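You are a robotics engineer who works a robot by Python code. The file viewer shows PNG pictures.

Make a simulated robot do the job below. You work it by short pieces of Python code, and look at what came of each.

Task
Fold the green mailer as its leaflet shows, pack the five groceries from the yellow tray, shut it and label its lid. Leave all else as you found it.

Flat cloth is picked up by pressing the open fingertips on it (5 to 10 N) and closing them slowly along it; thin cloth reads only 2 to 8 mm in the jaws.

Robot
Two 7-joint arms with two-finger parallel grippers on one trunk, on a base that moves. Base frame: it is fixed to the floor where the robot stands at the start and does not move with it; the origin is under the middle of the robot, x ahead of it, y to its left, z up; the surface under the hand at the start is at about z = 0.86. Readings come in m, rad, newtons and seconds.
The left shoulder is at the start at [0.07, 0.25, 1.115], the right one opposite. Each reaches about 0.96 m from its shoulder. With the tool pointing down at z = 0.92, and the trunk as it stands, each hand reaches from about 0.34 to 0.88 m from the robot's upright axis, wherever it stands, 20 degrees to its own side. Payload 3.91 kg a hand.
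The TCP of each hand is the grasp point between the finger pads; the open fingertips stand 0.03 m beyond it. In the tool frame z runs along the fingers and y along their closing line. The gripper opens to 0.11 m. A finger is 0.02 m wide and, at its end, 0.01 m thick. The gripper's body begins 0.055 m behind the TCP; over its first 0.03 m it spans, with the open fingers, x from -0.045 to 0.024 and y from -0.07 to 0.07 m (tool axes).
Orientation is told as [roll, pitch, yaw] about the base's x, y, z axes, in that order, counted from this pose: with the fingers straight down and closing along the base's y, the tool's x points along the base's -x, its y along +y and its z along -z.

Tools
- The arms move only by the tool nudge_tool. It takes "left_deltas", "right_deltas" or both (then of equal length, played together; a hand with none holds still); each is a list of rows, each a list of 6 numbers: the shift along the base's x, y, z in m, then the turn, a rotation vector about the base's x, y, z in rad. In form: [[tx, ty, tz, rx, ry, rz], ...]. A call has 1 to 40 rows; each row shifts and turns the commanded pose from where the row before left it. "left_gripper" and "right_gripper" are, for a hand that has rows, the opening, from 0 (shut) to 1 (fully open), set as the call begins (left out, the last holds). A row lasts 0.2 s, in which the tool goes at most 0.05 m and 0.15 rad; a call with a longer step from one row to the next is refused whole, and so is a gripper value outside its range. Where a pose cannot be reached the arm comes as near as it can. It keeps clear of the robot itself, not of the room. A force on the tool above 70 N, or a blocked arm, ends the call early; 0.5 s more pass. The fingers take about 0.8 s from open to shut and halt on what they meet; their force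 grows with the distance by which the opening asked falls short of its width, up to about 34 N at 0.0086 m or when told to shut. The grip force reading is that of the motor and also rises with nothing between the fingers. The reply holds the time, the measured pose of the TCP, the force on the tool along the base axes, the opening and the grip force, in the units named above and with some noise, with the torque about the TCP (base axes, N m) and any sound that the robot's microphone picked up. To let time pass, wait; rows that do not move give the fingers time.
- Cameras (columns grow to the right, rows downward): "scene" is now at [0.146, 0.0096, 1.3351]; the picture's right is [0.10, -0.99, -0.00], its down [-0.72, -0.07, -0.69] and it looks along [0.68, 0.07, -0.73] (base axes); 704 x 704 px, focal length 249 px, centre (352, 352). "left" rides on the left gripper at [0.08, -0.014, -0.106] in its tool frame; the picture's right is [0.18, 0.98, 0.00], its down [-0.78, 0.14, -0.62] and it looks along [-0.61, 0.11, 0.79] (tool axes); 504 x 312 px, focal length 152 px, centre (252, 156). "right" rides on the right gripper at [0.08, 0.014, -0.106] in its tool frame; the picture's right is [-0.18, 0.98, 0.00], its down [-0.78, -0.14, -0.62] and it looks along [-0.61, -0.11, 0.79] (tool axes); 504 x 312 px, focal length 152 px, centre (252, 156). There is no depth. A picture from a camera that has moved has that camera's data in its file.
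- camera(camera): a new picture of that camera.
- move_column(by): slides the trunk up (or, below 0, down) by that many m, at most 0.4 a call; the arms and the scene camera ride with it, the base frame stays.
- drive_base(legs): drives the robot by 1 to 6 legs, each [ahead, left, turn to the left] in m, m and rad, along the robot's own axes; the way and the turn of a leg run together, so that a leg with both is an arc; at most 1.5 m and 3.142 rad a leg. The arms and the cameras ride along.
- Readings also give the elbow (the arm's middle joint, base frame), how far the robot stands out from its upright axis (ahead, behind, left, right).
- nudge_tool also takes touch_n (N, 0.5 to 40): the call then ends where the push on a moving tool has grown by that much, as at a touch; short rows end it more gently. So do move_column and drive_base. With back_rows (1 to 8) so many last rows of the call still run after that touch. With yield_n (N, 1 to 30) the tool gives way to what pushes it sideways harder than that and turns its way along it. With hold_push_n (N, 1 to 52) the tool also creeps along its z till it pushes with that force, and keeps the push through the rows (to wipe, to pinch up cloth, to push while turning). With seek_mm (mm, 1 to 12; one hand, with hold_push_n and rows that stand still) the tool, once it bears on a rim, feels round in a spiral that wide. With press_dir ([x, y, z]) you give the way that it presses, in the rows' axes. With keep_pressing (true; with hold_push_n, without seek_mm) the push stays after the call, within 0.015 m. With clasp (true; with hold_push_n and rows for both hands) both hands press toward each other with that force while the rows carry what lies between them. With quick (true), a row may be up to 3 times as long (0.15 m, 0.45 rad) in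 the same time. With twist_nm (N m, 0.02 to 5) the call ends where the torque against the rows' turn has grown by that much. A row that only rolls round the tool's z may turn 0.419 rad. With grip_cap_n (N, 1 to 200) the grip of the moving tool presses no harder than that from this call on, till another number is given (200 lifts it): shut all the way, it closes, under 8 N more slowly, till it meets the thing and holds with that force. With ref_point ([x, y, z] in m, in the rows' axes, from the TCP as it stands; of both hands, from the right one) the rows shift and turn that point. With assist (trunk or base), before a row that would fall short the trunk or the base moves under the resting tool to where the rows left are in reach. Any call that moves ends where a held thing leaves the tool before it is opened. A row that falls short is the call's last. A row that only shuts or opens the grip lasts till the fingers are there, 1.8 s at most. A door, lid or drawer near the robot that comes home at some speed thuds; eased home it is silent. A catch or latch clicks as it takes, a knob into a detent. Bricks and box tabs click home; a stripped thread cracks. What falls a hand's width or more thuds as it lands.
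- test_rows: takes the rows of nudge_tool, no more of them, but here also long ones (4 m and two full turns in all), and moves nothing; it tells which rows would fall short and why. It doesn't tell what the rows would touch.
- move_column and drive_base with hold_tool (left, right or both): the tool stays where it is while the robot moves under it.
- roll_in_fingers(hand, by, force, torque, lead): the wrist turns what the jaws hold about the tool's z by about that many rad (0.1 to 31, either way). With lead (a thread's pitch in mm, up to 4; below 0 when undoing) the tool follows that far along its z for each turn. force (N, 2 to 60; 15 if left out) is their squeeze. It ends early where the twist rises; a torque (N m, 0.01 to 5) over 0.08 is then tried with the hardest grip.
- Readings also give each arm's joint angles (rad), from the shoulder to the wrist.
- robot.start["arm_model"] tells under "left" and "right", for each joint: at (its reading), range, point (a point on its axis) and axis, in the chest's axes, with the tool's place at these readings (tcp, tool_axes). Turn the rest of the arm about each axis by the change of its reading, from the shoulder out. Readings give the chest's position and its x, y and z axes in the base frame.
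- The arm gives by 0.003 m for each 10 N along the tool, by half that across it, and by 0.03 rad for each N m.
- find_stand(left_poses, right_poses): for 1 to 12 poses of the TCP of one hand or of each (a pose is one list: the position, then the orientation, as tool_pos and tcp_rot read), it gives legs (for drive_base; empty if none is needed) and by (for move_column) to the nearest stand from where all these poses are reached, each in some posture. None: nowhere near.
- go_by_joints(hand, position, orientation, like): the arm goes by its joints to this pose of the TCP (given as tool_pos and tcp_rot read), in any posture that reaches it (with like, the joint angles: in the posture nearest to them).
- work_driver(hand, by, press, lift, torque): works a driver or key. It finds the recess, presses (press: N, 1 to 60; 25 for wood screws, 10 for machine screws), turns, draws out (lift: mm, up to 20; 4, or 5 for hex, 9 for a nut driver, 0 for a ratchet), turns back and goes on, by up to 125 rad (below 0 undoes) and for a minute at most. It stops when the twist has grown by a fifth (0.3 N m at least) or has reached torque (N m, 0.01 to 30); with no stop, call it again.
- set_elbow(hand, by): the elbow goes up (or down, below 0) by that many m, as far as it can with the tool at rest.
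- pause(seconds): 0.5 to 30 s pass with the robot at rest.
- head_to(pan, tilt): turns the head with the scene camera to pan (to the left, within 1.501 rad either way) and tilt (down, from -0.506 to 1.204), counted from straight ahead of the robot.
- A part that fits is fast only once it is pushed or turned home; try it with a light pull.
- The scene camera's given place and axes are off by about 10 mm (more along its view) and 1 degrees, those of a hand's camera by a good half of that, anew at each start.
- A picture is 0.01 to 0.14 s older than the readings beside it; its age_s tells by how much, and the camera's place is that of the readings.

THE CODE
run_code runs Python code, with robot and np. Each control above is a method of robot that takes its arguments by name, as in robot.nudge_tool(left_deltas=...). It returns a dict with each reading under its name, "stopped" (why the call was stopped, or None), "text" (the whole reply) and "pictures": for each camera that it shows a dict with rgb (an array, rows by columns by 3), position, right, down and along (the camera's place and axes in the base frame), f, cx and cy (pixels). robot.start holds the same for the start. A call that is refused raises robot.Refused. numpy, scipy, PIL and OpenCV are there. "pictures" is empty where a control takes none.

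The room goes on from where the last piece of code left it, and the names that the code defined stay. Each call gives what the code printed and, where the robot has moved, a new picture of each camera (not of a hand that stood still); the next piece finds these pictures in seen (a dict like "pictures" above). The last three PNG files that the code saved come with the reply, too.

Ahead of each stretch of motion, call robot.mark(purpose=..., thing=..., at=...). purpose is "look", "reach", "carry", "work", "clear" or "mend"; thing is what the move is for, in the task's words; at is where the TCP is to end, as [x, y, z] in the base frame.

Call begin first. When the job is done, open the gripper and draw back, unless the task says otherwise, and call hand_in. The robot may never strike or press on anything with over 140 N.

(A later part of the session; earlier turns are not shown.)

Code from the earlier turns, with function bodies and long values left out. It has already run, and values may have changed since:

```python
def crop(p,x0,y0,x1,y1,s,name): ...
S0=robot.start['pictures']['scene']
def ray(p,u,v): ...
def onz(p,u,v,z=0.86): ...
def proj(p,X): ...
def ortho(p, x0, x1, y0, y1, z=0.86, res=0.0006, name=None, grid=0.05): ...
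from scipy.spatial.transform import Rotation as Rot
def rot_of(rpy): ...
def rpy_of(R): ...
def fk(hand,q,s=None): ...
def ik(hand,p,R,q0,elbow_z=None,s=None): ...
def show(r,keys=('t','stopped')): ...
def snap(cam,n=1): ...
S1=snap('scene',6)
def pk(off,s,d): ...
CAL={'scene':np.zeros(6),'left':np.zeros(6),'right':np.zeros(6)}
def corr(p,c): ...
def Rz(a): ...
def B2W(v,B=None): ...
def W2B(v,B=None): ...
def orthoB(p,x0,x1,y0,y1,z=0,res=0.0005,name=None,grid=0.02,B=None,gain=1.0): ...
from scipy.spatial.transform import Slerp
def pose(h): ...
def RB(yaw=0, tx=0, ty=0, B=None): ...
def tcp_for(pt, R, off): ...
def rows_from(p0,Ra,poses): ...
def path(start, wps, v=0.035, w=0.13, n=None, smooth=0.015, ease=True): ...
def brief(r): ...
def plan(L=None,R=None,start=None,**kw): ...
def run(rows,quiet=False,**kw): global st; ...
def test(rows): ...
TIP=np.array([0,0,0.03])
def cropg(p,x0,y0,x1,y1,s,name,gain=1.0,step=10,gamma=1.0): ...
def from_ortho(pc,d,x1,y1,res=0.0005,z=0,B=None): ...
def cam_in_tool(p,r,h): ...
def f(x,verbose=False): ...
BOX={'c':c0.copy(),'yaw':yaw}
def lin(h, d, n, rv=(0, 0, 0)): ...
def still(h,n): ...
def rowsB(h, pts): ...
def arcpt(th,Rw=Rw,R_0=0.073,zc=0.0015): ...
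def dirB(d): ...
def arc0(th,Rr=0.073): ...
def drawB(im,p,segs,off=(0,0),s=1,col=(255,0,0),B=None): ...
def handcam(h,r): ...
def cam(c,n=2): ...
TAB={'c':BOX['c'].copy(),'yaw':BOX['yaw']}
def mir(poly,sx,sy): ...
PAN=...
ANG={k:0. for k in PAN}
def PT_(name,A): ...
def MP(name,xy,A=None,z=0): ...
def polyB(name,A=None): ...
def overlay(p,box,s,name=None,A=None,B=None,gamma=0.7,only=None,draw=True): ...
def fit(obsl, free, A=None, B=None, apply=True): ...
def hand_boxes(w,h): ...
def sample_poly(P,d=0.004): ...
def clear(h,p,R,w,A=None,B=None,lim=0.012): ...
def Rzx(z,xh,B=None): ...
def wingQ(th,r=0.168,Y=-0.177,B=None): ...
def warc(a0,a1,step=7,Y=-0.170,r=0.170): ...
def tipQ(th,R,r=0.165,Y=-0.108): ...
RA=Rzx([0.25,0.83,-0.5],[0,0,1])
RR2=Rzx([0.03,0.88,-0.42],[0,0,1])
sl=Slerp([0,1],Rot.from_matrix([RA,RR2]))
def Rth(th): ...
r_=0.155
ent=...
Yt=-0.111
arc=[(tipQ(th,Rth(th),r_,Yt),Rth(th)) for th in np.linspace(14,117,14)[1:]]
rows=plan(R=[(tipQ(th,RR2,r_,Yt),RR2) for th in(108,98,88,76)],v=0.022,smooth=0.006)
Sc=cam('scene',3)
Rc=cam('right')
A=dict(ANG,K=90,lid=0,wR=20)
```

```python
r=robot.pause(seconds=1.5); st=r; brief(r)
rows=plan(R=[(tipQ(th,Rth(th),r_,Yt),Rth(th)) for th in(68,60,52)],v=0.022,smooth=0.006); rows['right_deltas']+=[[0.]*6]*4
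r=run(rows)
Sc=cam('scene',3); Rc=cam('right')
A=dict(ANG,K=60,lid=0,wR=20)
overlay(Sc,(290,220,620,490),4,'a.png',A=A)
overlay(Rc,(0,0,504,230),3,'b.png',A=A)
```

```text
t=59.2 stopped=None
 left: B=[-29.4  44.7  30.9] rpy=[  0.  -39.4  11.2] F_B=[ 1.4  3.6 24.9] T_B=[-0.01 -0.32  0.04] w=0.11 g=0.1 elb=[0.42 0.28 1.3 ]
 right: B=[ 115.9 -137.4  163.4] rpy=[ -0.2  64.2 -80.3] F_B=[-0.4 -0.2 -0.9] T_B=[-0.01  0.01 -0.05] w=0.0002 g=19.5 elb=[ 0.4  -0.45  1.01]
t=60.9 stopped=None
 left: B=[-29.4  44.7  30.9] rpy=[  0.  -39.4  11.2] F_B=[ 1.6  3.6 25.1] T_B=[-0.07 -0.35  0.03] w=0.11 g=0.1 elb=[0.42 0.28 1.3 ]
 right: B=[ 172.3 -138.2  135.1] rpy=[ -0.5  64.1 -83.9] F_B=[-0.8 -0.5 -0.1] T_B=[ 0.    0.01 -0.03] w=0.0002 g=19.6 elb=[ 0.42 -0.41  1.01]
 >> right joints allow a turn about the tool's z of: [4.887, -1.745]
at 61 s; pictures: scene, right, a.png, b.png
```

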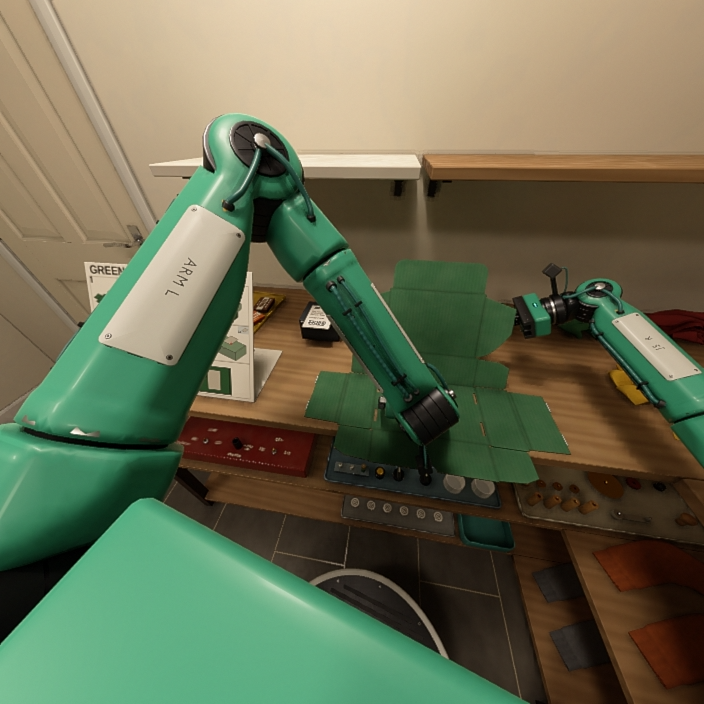

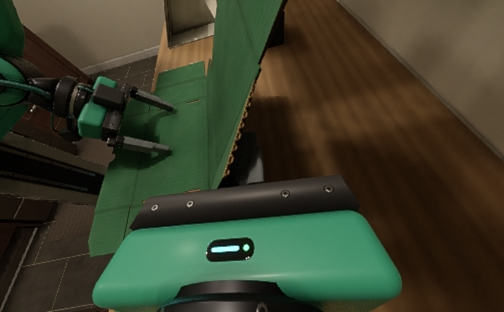

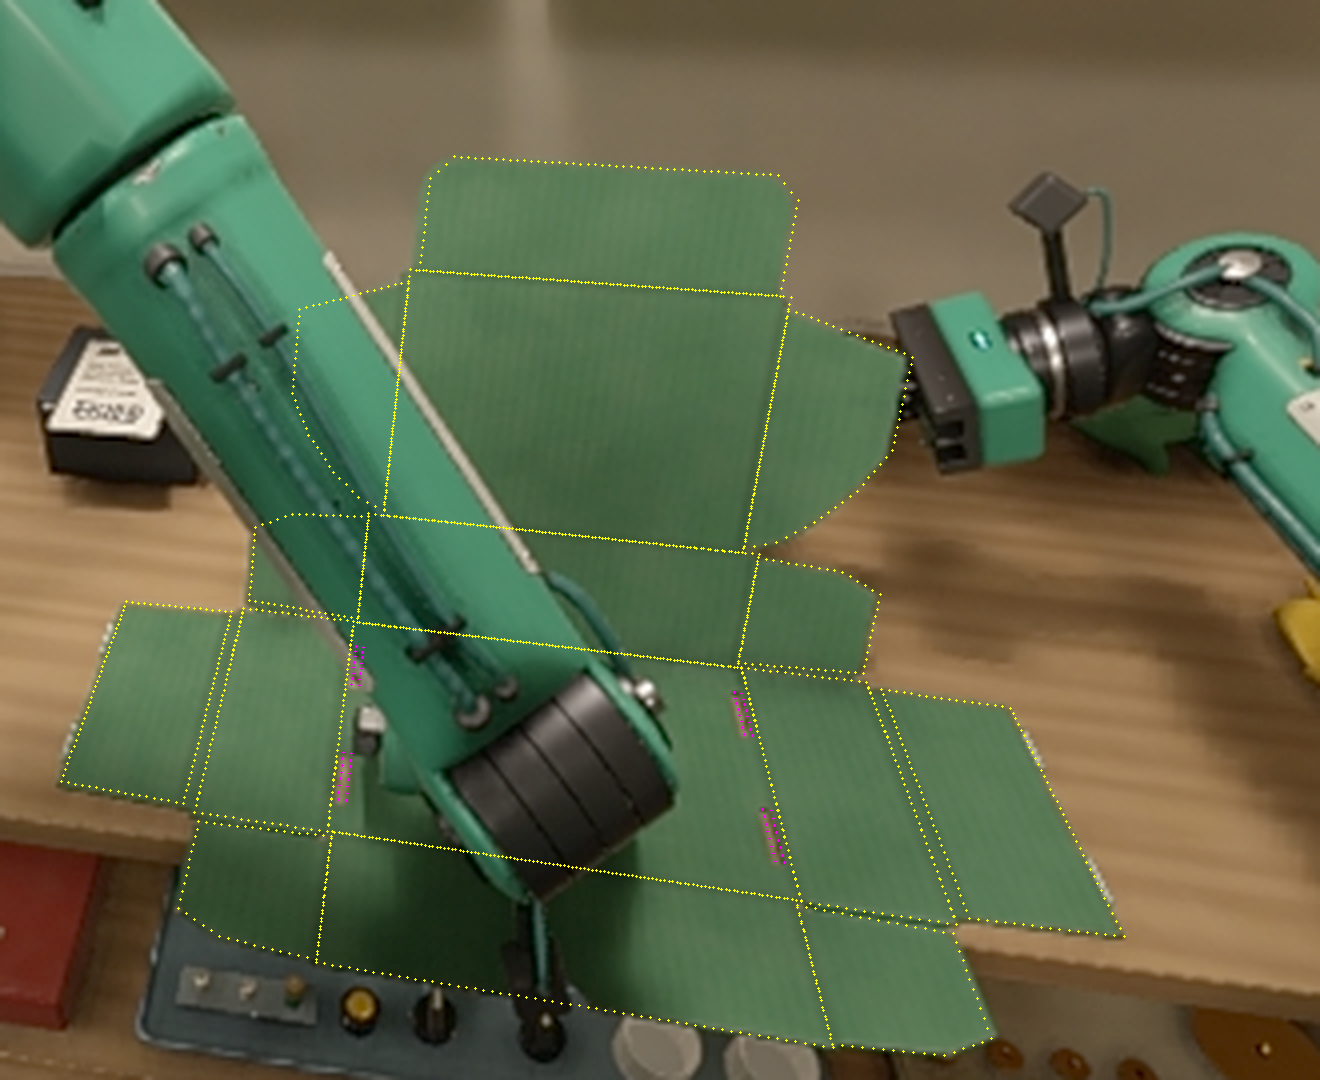

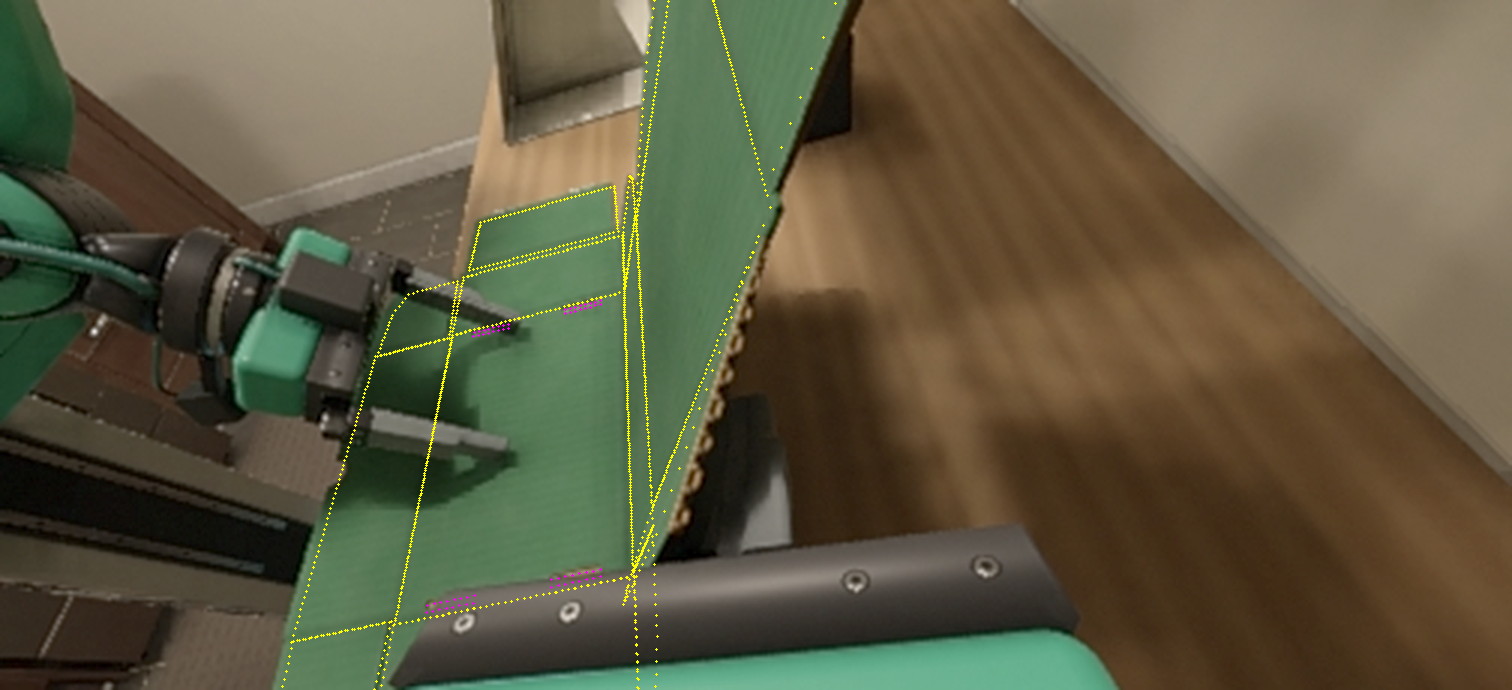

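```python
ANG.update(K=59,lid=-1,wR=20)
S0c=corr(S0,CAL['scene'])
for uv in((578,388),(704,535),(585,362),(650,428),(680,400),(660,432),(704,480),(525,312),(575,352),(635,345)): print(uv,onz(S0c,*uv,0.86).round(3))
cropg(S0,500,220,704,560,4,'a.png',gamma=0.7)
RLs=RB(-90); pLs=tcp_for(B2W([-0.003,0.252,0.001]),RLs,TIP)
for th in(100,125,140,148):
    A=dict(ANG,K=th,lid=6); p=tipQ(th-1,RR2,r_,Yt); print(th,clear('right',p,RR2,0,A),'|',clear('left',pLs,RLs,0.11,A,lim=0.02))
q=np.array(st['right_joint angles'])
for th in(60,90,120,147):
    q=ik('right',tipQ(th,RR2,r_,Yt),RR2,q); print(th,q.round(2),fk('right',q)[2][3:6].round(2).tolist())
```

```text
(578, 388) [ 0.533 -0.461  0.86 ]
(704, 535) [ 0.263 -0.516  0.86 ]
(585, 362) [ 0.618 -0.517  0.86 ]
(650, 428) [ 0.445 -0.556  0.86 ]
(680, 400) [ 0.523 -0.667  0.86 ]
(660, 432) [ 0.438 -0.57   0.86 ]
(704, 480) [ 0.35  -0.582  0.86 ]
(525, 312) [ 0.814 -0.441  0.86 ]
(575, 352) [ 0.652 -0.51   0.86 ]
(635, 345) [ 0.695 -0.68   0.86 ]
100 {'f+:lid': 10, 'f-:lid': 1, 'f+:wR': 10, 'f-:wR': 1, 'F-:wR': 5} | {'house:wL': 17, 'f+:iL': 1, 'f-:iL': 1, 'f+:table': 3, 'f-:table': 3}
125 {'f+:lid': 7, 'f-:lid': 2, 'f+:wR': 6, 'f-:wR': 0, 'F-:wR': 8} | {'house:wL': 17, 'f+:iL': 1, 'f-:iL': 1, 'f+:table': 3, 'f-:table': 3}
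140 {'f+:lid': 6, 'f-:lid': 3, 'f+:wR': 5, 'f-:wR': 0, 'F-:wR': 12} | {'house:wL': 17, 'f+:iL': 1, 'f-:iL': 1, 'f+:table': 3, 'f-:table': 3}
148 {'f+:lid': 5, 'f-:lid': 3, 'f+:wR': 4, 'f-:wR': 1} | {'f+:iL': 1, 'f-:iL': 1, 'f+:table': 3, 'f-:table': 3}
60 [ 1.24  0.48 -0.97  1.11 -0.99  1.4  -1.21] [[0.41, -0.42, 1.01], [0.53, -0.38, 1.03], [0.74, -0.27, 1.09]]
90 [ 1.17  0.66 -0.94  1.46 -0.96  1.31 -1.06] [[0.37, -0.48, 1.0], [0.48, -0.43, 1.03], [0.67, -0.28, 1.11]]
120 [ 1.06  0.82 -0.92  1.74 -0.95  1.2  -1.01] [[0.32, -0.53, 0.99], [0.42, -0.47, 1.02], [0.59, -0.3, 1.09]]
147 [ 0.92  0.93 -0.93  1.9  -0.96  1.11 -1.06] [[0.28, -0.56, 0.97], [0.37, -0.49, 0.99], [0.54, -0.31, 1.04]]
at 61 s; pictures: a.png
```

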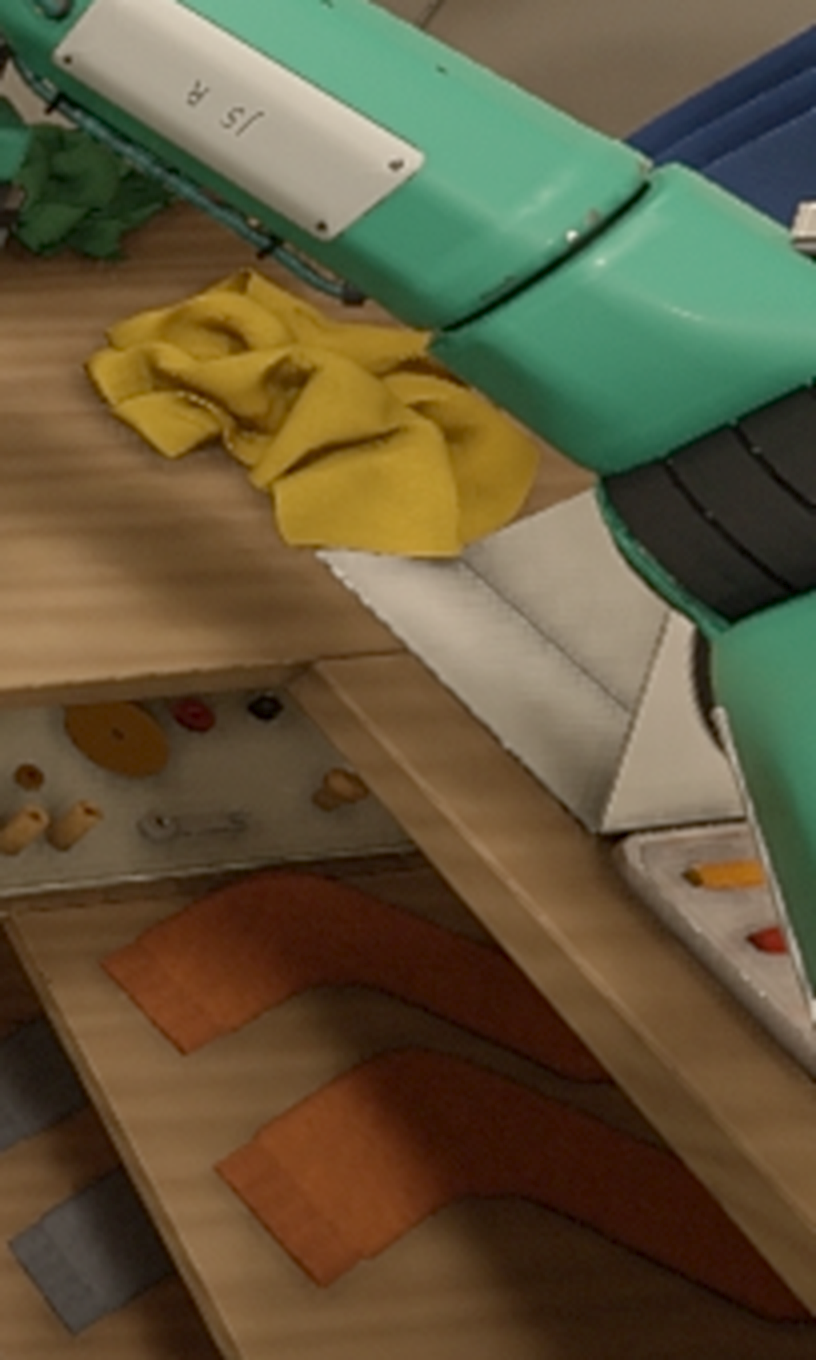

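```python
robot.mark(purpose='clear',thing='right elbow, away from the card stand on the side table',at=st['right_tool_pos'])
r=robot.set_elbow(hand='right',by=0.2); st=r; brief(r)
pl,Rl=pose('left'); sl2=Slerp([0,1],Rot.from_matrix([Rl,RLs]))
wp=[(pl+[0,0,0.03],sl2(0.05).as_matrix()),(pLs+[0,0,0.035],sl2(0.9).as_matrix()),(pLs+[0,0,0.009],RLs)]
rows=plan(L=wp); test(rows)
print([clear('left',p,R,0.11,lim=0.006) for p,R in path(pose('left'),wp)])
```

```text
t=63.0 stopped=None
 left: B=[-29.5  44.7  30.9] rpy=[  0.  -39.4  11.2] F_B=[ 1.1  2.2 25.8] T_B=[-0.12 -0.37  0.07] w=0.11 g=0.1 elb=[0.42 0.28 1.3 ]
 right: B=[ 172.7 -137.9  135.4] rpy=[ -0.5  64.1 -83.9] F_B=[ 0.8 -0.2 -0.5] T_B=[-0.01  0.01 -0.03] w=0.0002 g=20.1 elb=[ 0.43 -0.4   1.21]
{'left_deltas': 15} every row is in reach
[{}, {}, {}, {}, {}, {}, {}, {}, {}, {}, {}, {}, {}, {}, {}]
at 63 s; pictures: scene
```

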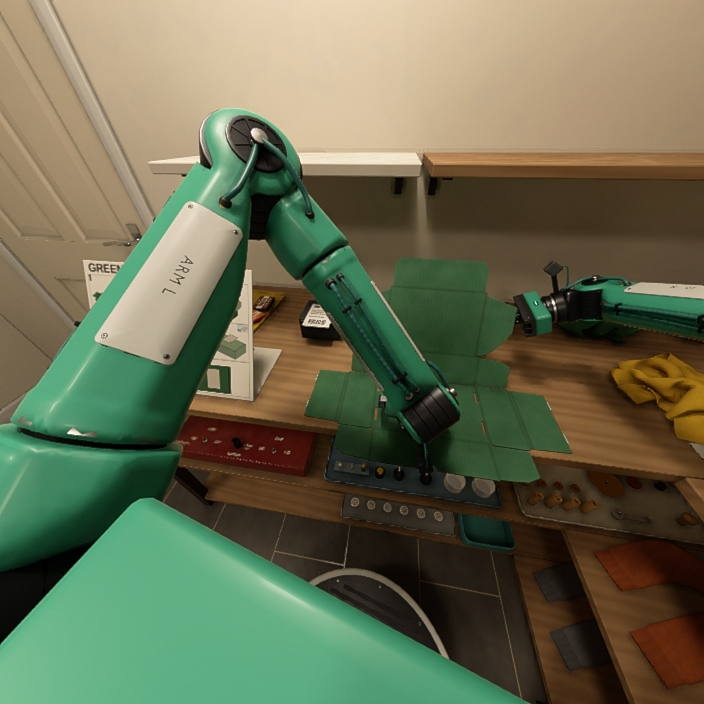

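```python
S1c=corr(S1,CAL['scene'])
br=W2B(onz(S1c,1140/4.5,200+907/4.5,0.86),TAB); bl=W2B(onz(S1c,452/4.5,200+820/4.5,0.86),TAB); print(br,bl)
def on_planeY(p,u,v,Y):
    o=W2B(p['position'],TAB); d=Rz(TAB['yaw']).T@ray(p,u,v); return o+d*(Y-o[1])/d[1]
tr=on_planeY(S1c,1130/4.5,200+316/4.5,br[1]); tl=on_planeY(S1c,370/4.5,200+270/4.5,bl[1]); print(tr,tl)
LEAF=np.array([B2W(v,TAB) for v in sample_poly([br,bl,tl,tr],0.01)])
def segd(P,a,b):
    t=np.clip((P-a)@(b-a)/((b-a)@(b-a)),0,1); return np.linalg.norm(P-(a+np.outer(t,b-a)),axis=1).min()
def armclear(h,q,P,s=None):
    p,R,pts=fk(h,q,s); 
    T=(P-p)@R; hd=min(np.linalg.norm(np.maximum(np.maximum(np.array(lo)-T,T-np.array(hi)),0),axis=1).min() for lo,hi in hand_boxes(0.11,h).values())
    return dict(upper=round(segd(P,pts[1],pts[3])-0.075,3),fore=round(min(segd(P,pts[3],pts[4])-0.07,segd(P,pts[4],pts[5])-0.055),3),hand=round(hd,3))
q=np.array(st['left_joint angles'])
for p,R in path(pose('left'),wp): q=ik('left',p,R,q)
print(q.round(2),fk('left',q)[2][3],armclear('left',q,LEAF))
```

```text
[-0.1304  0.4137 -0.0019] [-0.1305  0.8386 -0.0019]
[0.0209 0.4137 0.2611] [0.0221 0.8386 0.2608]
[ 2.28  0.71 -2.54  2.1   1.86 -0.95 -0.34] [0.3128 0.5026 1.3026] {'upper': np.float64(0.206), 'fore': np.float64(0.095), 'hand': np.float64(0.058)}
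at 63 s; pictures: none, as the robot has not moved
```

```python
robot.mark(purpose='reach',thing='green mailer: hold the blank by its left flap',at=pLs.tolist())
r=run(plan(L=wp),quiet=True)
r=run(still('left',5),hold_push_n=22,keep_pressing=True)
arc=[(tipQ(th,Rth(th),r_,Yt),Rth(th)) for th in np.linspace(52,147,12)[1:]]
robot.mark(purpose='work',thing='green mailer: over-bend the back wall',at=arc[-1][0].tolist())
rows=plan(R=arc,v=0.025,smooth=0.006); rows['right_deltas']+=[[0.]*6]*3
r=run(rows)
Sc=cam('scene',3); Lc=cam('left')
A=dict(ANG,K=148,lid=6,wR=20)
overlay(Sc,(290,280,640,520),4,'a.png',A=A)
overlay(Lc,(0,0,504,230),3,'b.png',A=A)
```

```text
t=67.7 stopped=None
 left: B=[ -3.8 252.7  32. ] rpy=[  0.1   1.1 -78.7] F_B=[-2.   4.2 20.8] T_B=[-0.03  0.05  0.06] w=0.1101 g=0.1 elb=[0.31 0.55 1.21]
 right: B=[ 171.9 -135.9  133.4] rpy=[ -0.6  64.1 -83.9] F_B=[ 0.1  0.3 -0.2] T_B=[ 0.03 -0.01 -0.02] w=0.0002 g=18.7 elb=[ 0.43 -0.4   1.21]
 >> left joints allow a turn about the tool's z of: [2.618, -3.316]
t=71.1 stopped=None
 left: B=[ -3.4 252.2  30. ] rpy=[  0.1   1.  -79.4] F_B=[-1.4  3.3 21.6] T_B=[-0.07  0.13 -0.29] w=0.1101 g=0.0 elb=[0.32 0.55 1.21]
 right: B=[ -52.  -139.5   98.5] rpy=[  0.7  64.3 -80.4] F_B=[ 2.1 -0.1  1.7] T_B=[ 0.05 -0.05 -0.02] w=0.0002 g=19.6 elb=[ 0.31 -0.57  1.18]
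 >> right joints allow a turn about the tool's z of: [5.061, -1.745]
at 71 s; pictures: scene, right, left, a.png, b.png
```

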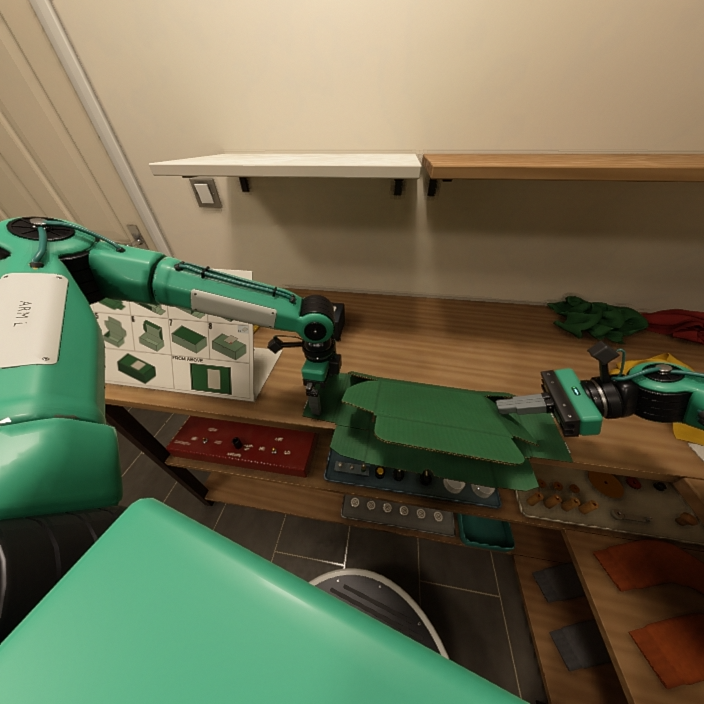

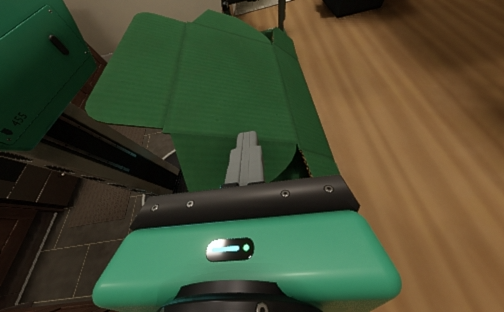

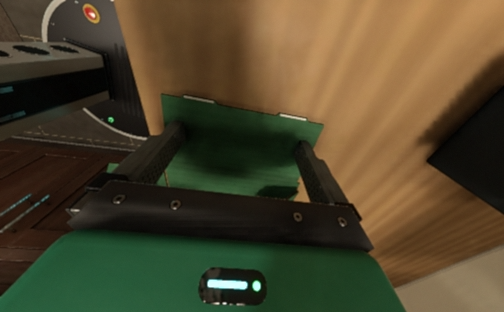

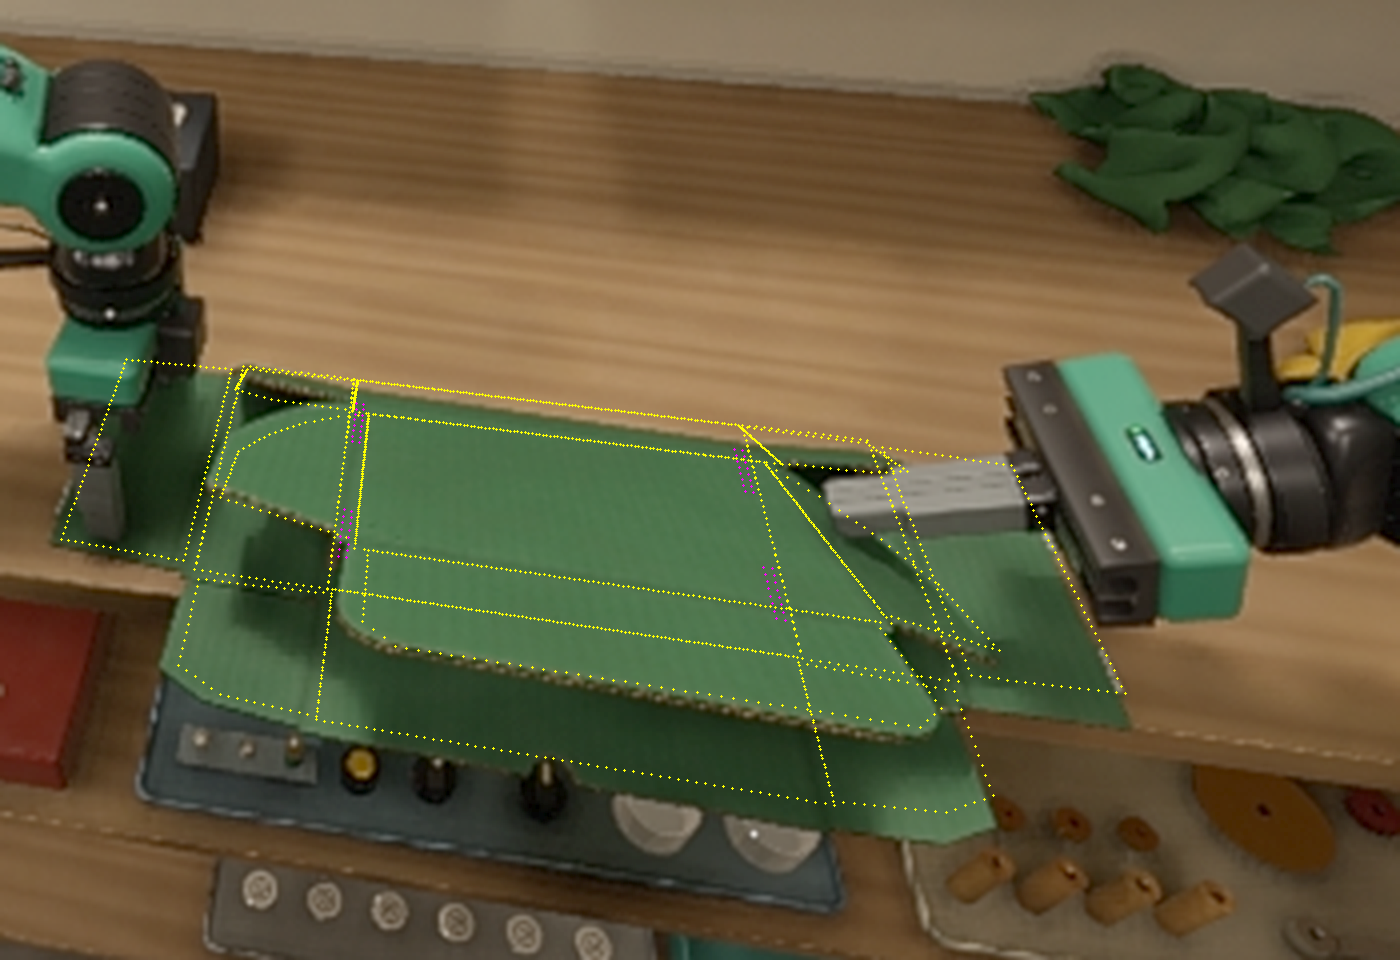

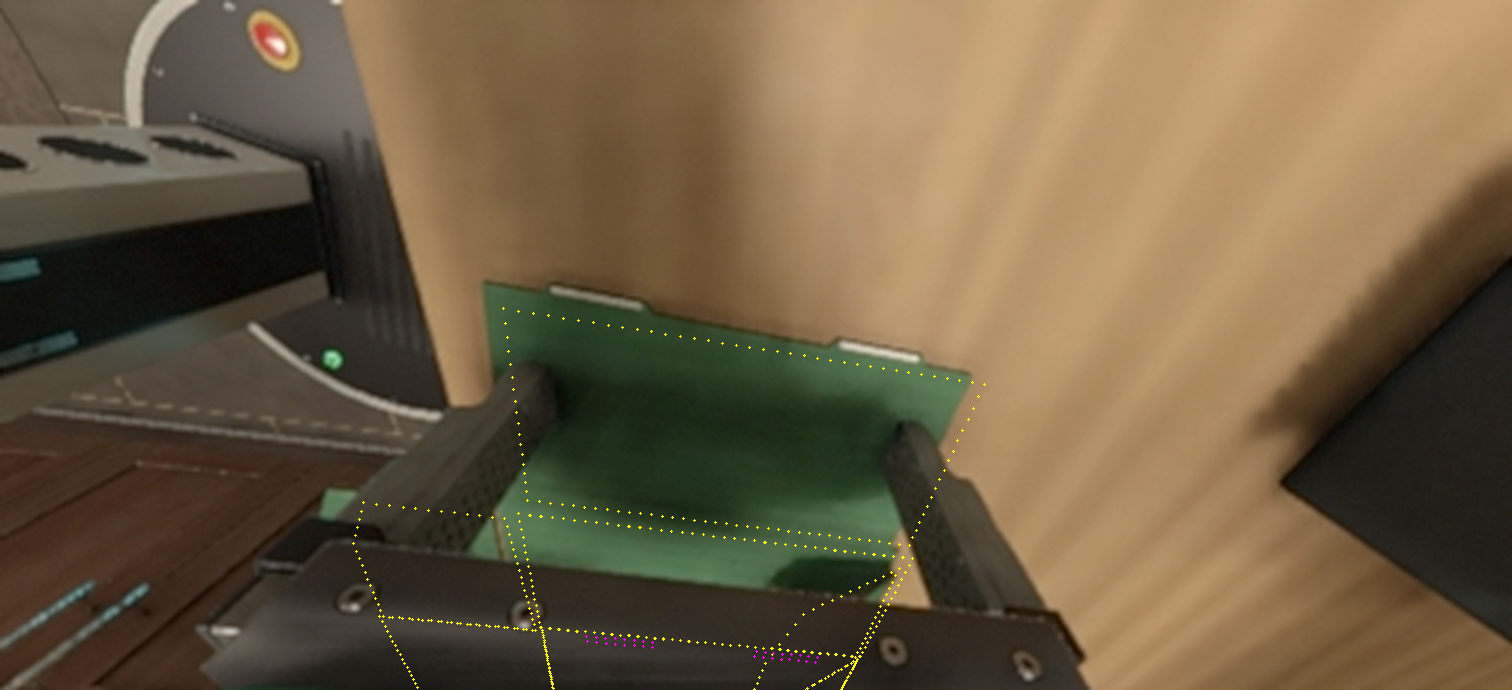

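```python
fit([(Sc,(290,280),4,[('iR',(-72.5,-277.5),(1130,728)),('iL',(-72.5,277.5),(53,541)),('eFR',(-136,-194),(995,828)),('eFL',(-136,194),(160,668)),('lid',(308,-111),(891,628)),('lid',(308,111),(338,548)),('wL',(279,177),(209,486)),('eKL',(136,194),(240,388))]),
     (Lc,(0,0),3,[('iL',(-72.5,277.5),(484,281)),('iL',(72.5,277.5),(972,374))])],['pose','K','lid'],A=dict(ANG,K=146,lid=6))
print(W2B(pose('right')[0]+pose('right')[1]@TIP))
```

```text
res [ 0.1 -0.1 -0.9  0.8 -1.4  0.4  0.6  1.7 -0.8  0.6  0.4 -1.5 -0.6  0.8 -2.6 -0.4 -0.1  1.6  0.7  0.7]
{'K': np.float64(141.6), 'lid': np.float64(11.9)} pose in table frame [-93.2   4.    0. ] -2.38
[-0.0367 -0.1174  0.0855]
at 71 s; pictures: none, as the robot has not moved
```

```python
robot.mark(purpose='clear',thing='green mailer: let the back wall spring back',at=tipQ(72,RR2,r_,Yt).tolist())
rows=plan(R=[(tipQ(th,RR2,r_,-0.114),RR2) for th in(135,122,110,98,85,70)],v=0.028,smooth=0.006); rows['right_deltas']+=[[0.]*6]*2
r=run(rows)
Sc=cam('scene',3); Rc=cam('right')
A=dict(ANG,K=82,lid=0,wR=20)
overlay(Sc,(290,240,620,500),4,'a.png',A=A)
overlay(Rc,(0,0,504,230),3,'b.png',A=A)
```

```text
t=74.0 stopped=None
 left: B=[  1.7 248.3  29.9] rpy=[  0.1   1.  -79.4] F_B=[-1.3  1.5 21.9] T_B=[-0.07  0.1  -0.25] w=0.1101 g=0.1 elb=[0.31 0.56 1.21]
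 right: B=[ 131.8 -141.5  159. ] rpy=[ -0.7  64.2 -81.1] F_B=[ 1.1 -0.1  0.6] T_B=[ 0.01 -0.02  0.01] w=0.0002 g=19.6 elb=[ 0.4  -0.47  1.19]
 >> right joints allow a turn about the tool's z of: [4.887, -1.745]
at 74 s; pictures: scene, right, a.png, b.png
```

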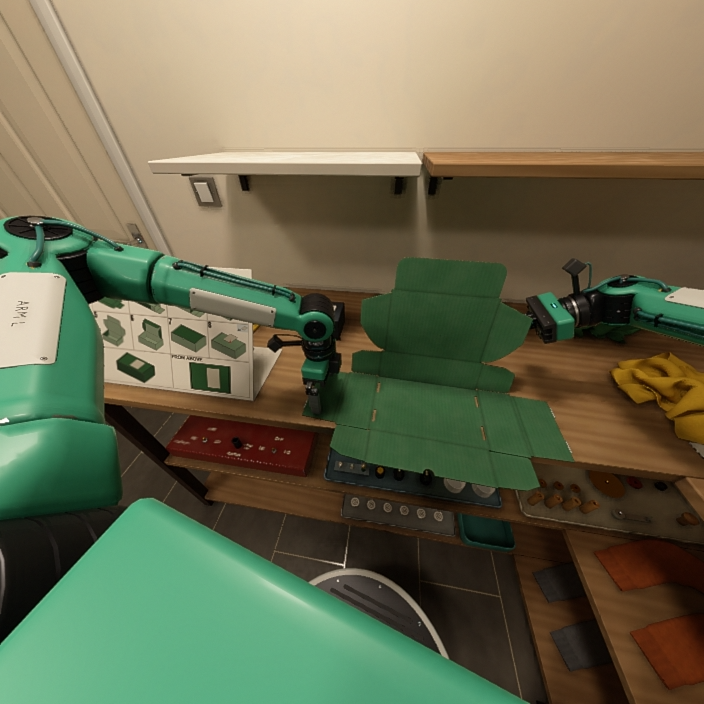

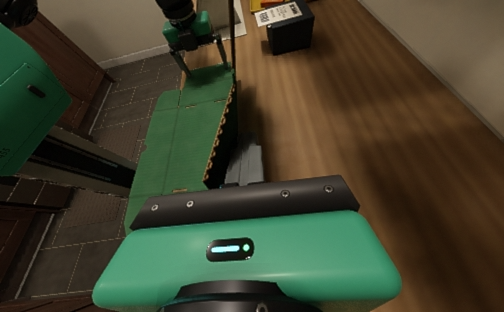

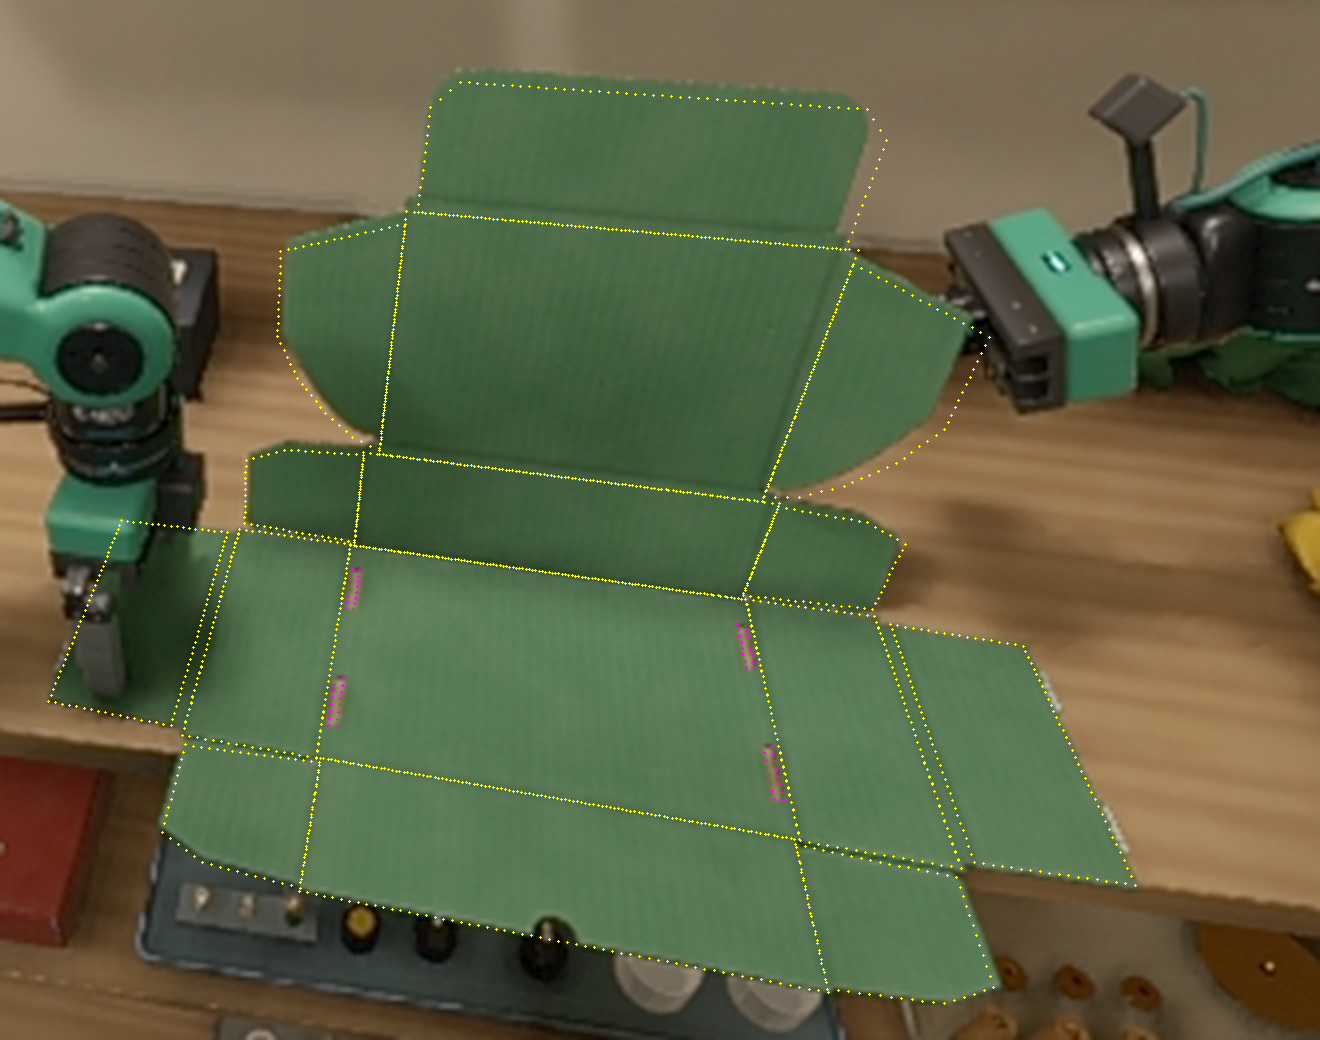

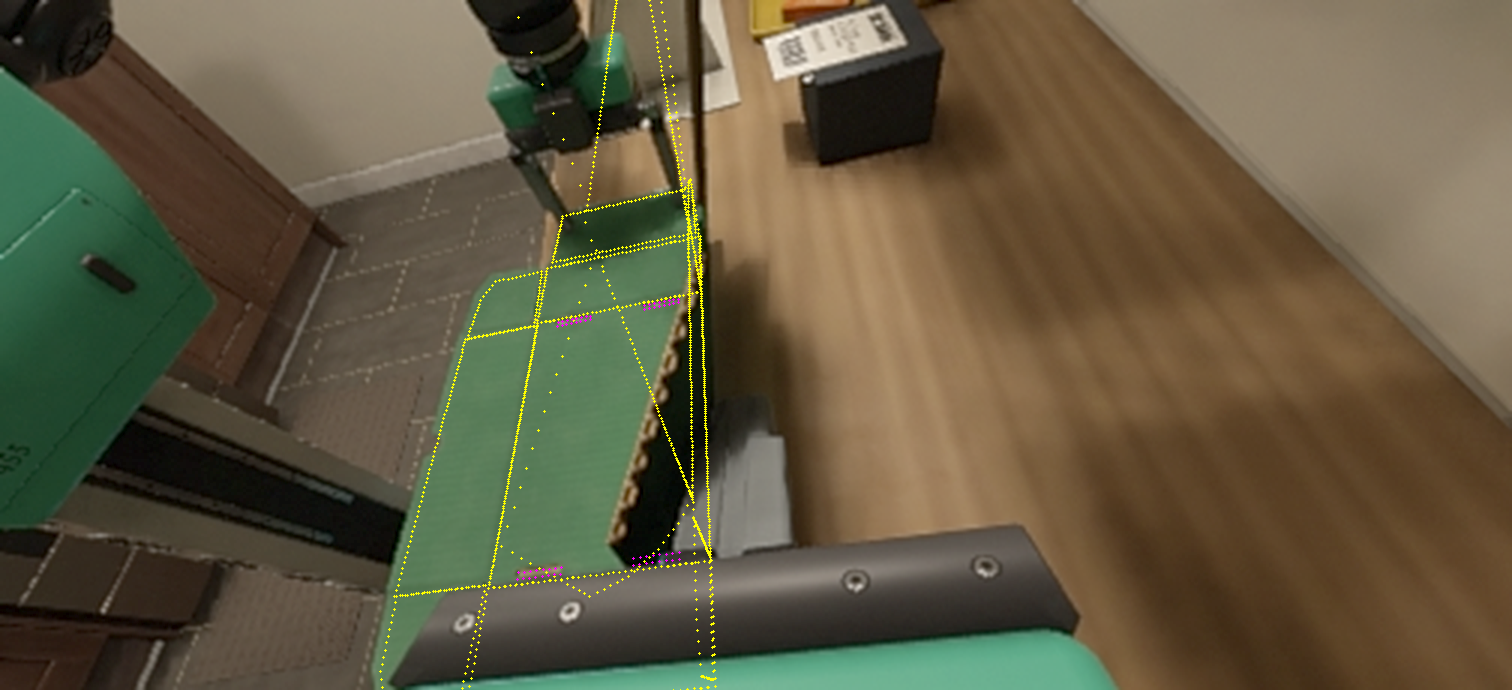

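```python
ANG.update(K=75.5,lid=0,wR=20)
FINE={n:sample_poly([(x/1000,y/1000,0) for x,y in PAN[n][3]],0.0012) for n in PAN if n not in('base','lid')}
FINE['lid']=sample_poly([(x/1000,y/1000,0) for x,y in PAN['lid'][3]],0.002)
def dist_to(p,R,w,pan,A,keys=('f+','f-','F+','F-'),h='right',B=None):
    B=B or BOX; Rn,tn=PT_(pan,A); W=(FINE[pan]@Rn.T+tn)@Rz(B['yaw']).T+B['c']; T=(W-p)@R; hb=hand_boxes(w,h)
    return min(np.linalg.norm(np.maximum(np.maximum(np.array(hb[k][0])-T,T-np.array(hb[k][1])),0),axis=1).min() for k in keys)
def touch_pose(pan,xy,A,R,w=0,off=TIP,keys=('f+','f-','F+','F-'),gap=0.0015,side=-1):
    # tool point off on the panel's normal through xy, just touching from the outer (side=-1) face
    Rn,_=PT_(pan,A); n=side*Rz(BOX['yaw'])@Rn[:,2]; p0=tcp_for(B2W(MP(pan,xy,A)),R,off); s=0.06
    for _ in range(40):
        d=dist_to(p0+n*s,R,w,pan,A,keys)-gap
        if d<1e-4: break
        s-=d
    return p0+n*s
def tiltF(th): return RB(0,ty=-np.interp(th,[0,60,160],[46,44,25]))
FW=[]
for th in(-7,0,8,16,26,38,50,64,78,92,106,120,134,148,160):
    rr=np.interp(th,[-7,0,40,70,160],[54,54,56,56,56]); A=dict(ANG,F=th); R=tiltF(th); p=touch_pose('F',(-79-rr,-80),A,R); FW.append((p,R))
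    print(th,(W2B(p+R@TIP)*1000).round(1),clear('right',p,R,0,A,lim=0.008))
RLh=RB(0); pLh=tcp_for(B2W([0.018,0.054,0.001]),RLh,TIP)
print(clear('left',pLh,RLh,0.11,dict(ANG,F=160),lim=0.02))
pl,Rl=pose('left'); sl2=Slerp([0,1],Rot.from_matrix([Rl,RLh]))
wpL=[(pl+[0,0,0.035],sl2(0.05).as_matrix()),(B2W([-0.02,0.13,0.075]),sl2(0.7).as_matrix()),(pLh+[0,0,0.035],RLh),(pLh+[0,0,0.009],RLh)]
print([clear('left',p,R,0.11,lim=0.01) for p,R in path(pose('left'),wpL)])
pr,Rr=pose('right'); R1_=tiltF(0); sl3=Slerp([0,1],Rot.from_matrix([Rr,R1_]))
pre=FW[0][0]+Rz(BOX['yaw'])@np.array([-0.035,0,0.002])
wpR=[(B2W([0.132,-0.222,0.165]),Rr),(B2W([0.03,-0.235,0.14]),sl3(0.2).as_matrix()),(B2W([-0.175,-0.13,0.06]),sl3(0.9).as_matrix()),(pre,R1_),(FW[0][0],R1_)]
print([clear('right',p,R,0,lim=0.01) for p,R in path(pose('right'),wpR)])
test(plan(L=wpL,R=wpR)); test(plan(R=wpR+FW[1:],v=0.04))
```

```text
-7 [-127.2  -80.   -50.3] {'F+:F': 2, 'F-:F': 2}
0 [-133.   -80.   -36.2] {'F+:F': 2, 'F-:F': 2}
8 [-137.   -80.   -21.7] {'f+:F': 7, 'f-:F': 7, 'F+:F': 2, 'F-:F': 2}
16 [-138.4  -80.    -8.4] {'f+:F': 4, 'f-:F': 4, 'F+:F': 2, 'F-:F': 2}
26 [-136.8  -80.     7.7] {'f+:F': 2, 'f-:F': 2, 'F+:F': 2, 'F-:F': 2}
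38 [-131.6  -80.    23.5] {'f+:F': 2, 'f-:F': 2, 'F+:F': 6, 'F-:F': 6}
50 [-123.8  -80.    35.5] {'f+:F': 2, 'f-:F': 2}
64 [-113.5  -80.    45.5] {'f+:F': 2, 'f-:F': 2}
78 [-100.7  -80.    52.6] {'f+:F': 2, 'f-:F': 2}
92 [-86.2 -80.   56.3] {'f+:F': 2, 'f-:F': 2}
106 [-71. -80.  56.] {'f+:F': 2, 'f-:F': 2}
120 [-56.3 -80.   51.5] {'f+:F': 2, 'f-:F': 2}
134 [-43.2 -80.   43.2] {'f+:F': 2, 'f-:F': 2}
148 [-32.7 -80.   31.6] {'f+:F': 2, 'f-:F': 2}
160 [-27.2 -80.   21.4] {'f+:F': 2, 'f-:F': 2}
{'f+:base': 1, 'f-:base': 1, 'f+:F': 18, 'f-:F': 18, 'F+:F': 17, 'F-:F': 17, 'f+:eFL': 19, 'F+:eFL': 18, 'f+:sL': 4, 'f+:table': 3, 'f-:table': 3}
[{}, {}, {}, {}, {}, {}, {}, {}, {}, {}, {}, {}, {}, {}, {}]
[{'f-:wR': 8, 'F-:wR': 7}, {}, {}, {}, {}, {}, {}, {}, {}, {}, {}, {}, {}, {}, {}, {}, {}, {}, {}, {}, {'f+:F': 0, 'f-:F': 0, 'f-:eFR': 6}, {}, {}, {'F+:F': 8, 'F-:F': 8}]
{'left_deltas': 24, 'right_deltas': 24} right hand would fall short: row 17, 18, 19, 20, 21, 22 (row 17: joint 4 at its end (1 is at the shoulder); short by 0.007 m and 0.035 rad; the last pose is in reach with the trunk moved by 0.05 m; with assist the robot looks for a place from which the rows are in reach)
{'right_deltas': 28} right hand would fall short: row 17, 18, 19, 20, 21 (row 17: joint 4 at its end (1 is at the shoulder); short by 0.021 m and 0.122 rad; another posture of the arm reaches the last pose; with assist the robot looks for a place from which the rows are in reach)
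at 74 s; pictures: scene
```

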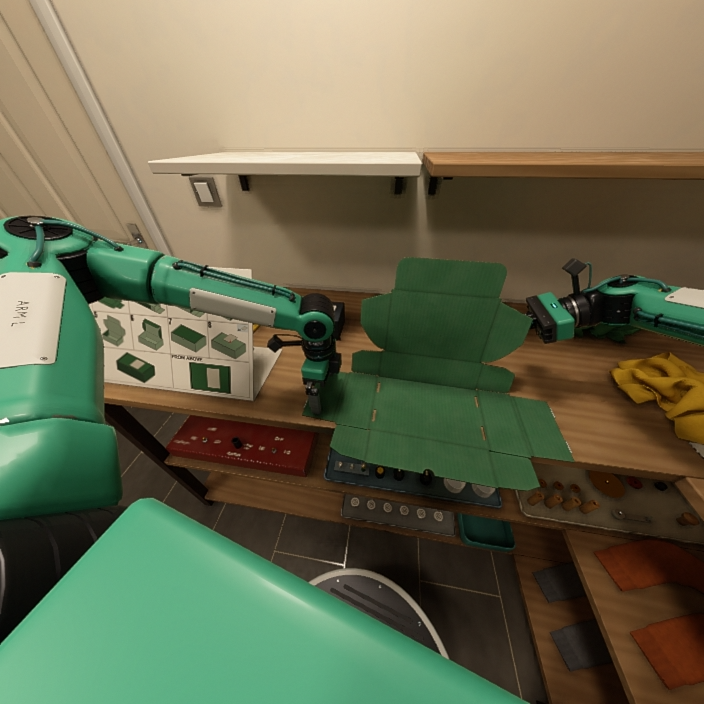

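```python
robot.mark(purpose='clear',thing='green mailer: out from behind the lid',at=B2W([0.11,-0.232,0.13]).tolist())
run(plan(R=[(B2W([0.134,-0.218,0.16]),Rr),(B2W([0.10,-0.235,0.12]),Rr)]),quiet=True)
robot.mark(purpose='clear',thing='green mailer: left hand off the flap, trunk up for room',at=(pose('left')[0]+[0,0,0.08]).tolist())
r=robot.move_column(by=0.08); st=r; brief(r)
Sc=cam('scene',3)
overlay(Sc,(290,260,620,520),4,'a.png')
FW=[]
for th in(-2,4,10,17,26,38,50,64,78,92,106,120,134,148,160):
    rr=np.interp(th,[-7,0,40,70,160],[57,57,57,56,56]); A=dict(ANG,F=th); R=tiltF(th); FW.append((touch_pose('F',(-79-rr,-80),A,R),R))
pl,Rl=pose('left'); sl2=Slerp([0,1],Rot.from_matrix([Rl,RLh]))
wpL=[(B2W([-0.015,0.13,0.09]),sl2(0.7).as_matrix()),(pLh+[0,0,0.035],RLh),(pLh+[0,0,0.005],RLh)]
print([clear('left',p,R,0.11,lim=0.01) for p,R in path(pose('left'),wpL)])
pr,Rr=pose('right'); sl3=Slerp([0,1],Rot.from_matrix([Rr,R1_]))
pre=FW[0][0]+Rz(BOX['yaw'])@np.array([-0.028,0,0.008])
wpR=[(B2W([-0.05,-0.2,0.14]),sl3(0.45).as_matrix()),(B2W([-0.195,-0.11,0.05]),sl3(0.95).as_matrix()),(pre,R1_),(FW[0][0],R1_)]
print([clear('right',p,R,0,lim=0.01) for p,R in path(pose('right'),wpR)])
test(plan(L=wpL,R=wpR)); test(plan(R=wpR+FW[1:],v=0.04))
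```

```text
t=77.2 stopped=None
 left: B=[  2.2 248.8 100.4] rpy=[ -0.1   1.1 -78.7] F_B=[ 0.8 -0.4  0.1] T_B=[0.01 0.03 0.  ] w=0.1101 g=0.0 elb=[0.32 0.55 1.29]
 right: B=[ 102.3 -234.5  197.8] rpy=[ -0.9  64.2 -81.2] F_B=[ 0.  -1.   0.7] T_B=[ 0.01 -0.01 -0.01] w=0.0002 g=19.8 elb=[ 0.36 -0.52  1.25]
[{}, {}, {}, {}, {}, {}, {}, {}, {}, {}, {}, {}, {}, {'f+:base': 6, 'f-:base': 6, 'f+:sL': 7, 'f+:table': 8, 'f-:table': 8}]
[{}, {}, {}, {}, {}, {}, {}, {}, {}, {}, {}, {}, {}, {}, {}, {}, {}, {}, {'f+:F': 8, 'f-:F': 8}, {}, {'F+:F': 3, 'F-:F': 3}]
{'left_deltas': 21, 'right_deltas': 21} right hand would fall short: row 15, 16, 17, 18 (row 15: joint 4 at its end (1 is at the shoulder); short by 0.018 m and 0.105 rad; another posture of the arm reaches the last pose; with assist the robot looks for a place from which the rows are in reach)
{'right_deltas': 26} right hand would fall short: row 15, 16, 17, 18 (row 15: joint 4 at its end (1 is at the shoulder); short by 0.016 m and 0.087 rad; another posture of the arm reaches the last pose; with assist the robot looks for a place from which the rows are in reach)
at 77 s; pictures: scene, right, left, a.png
```

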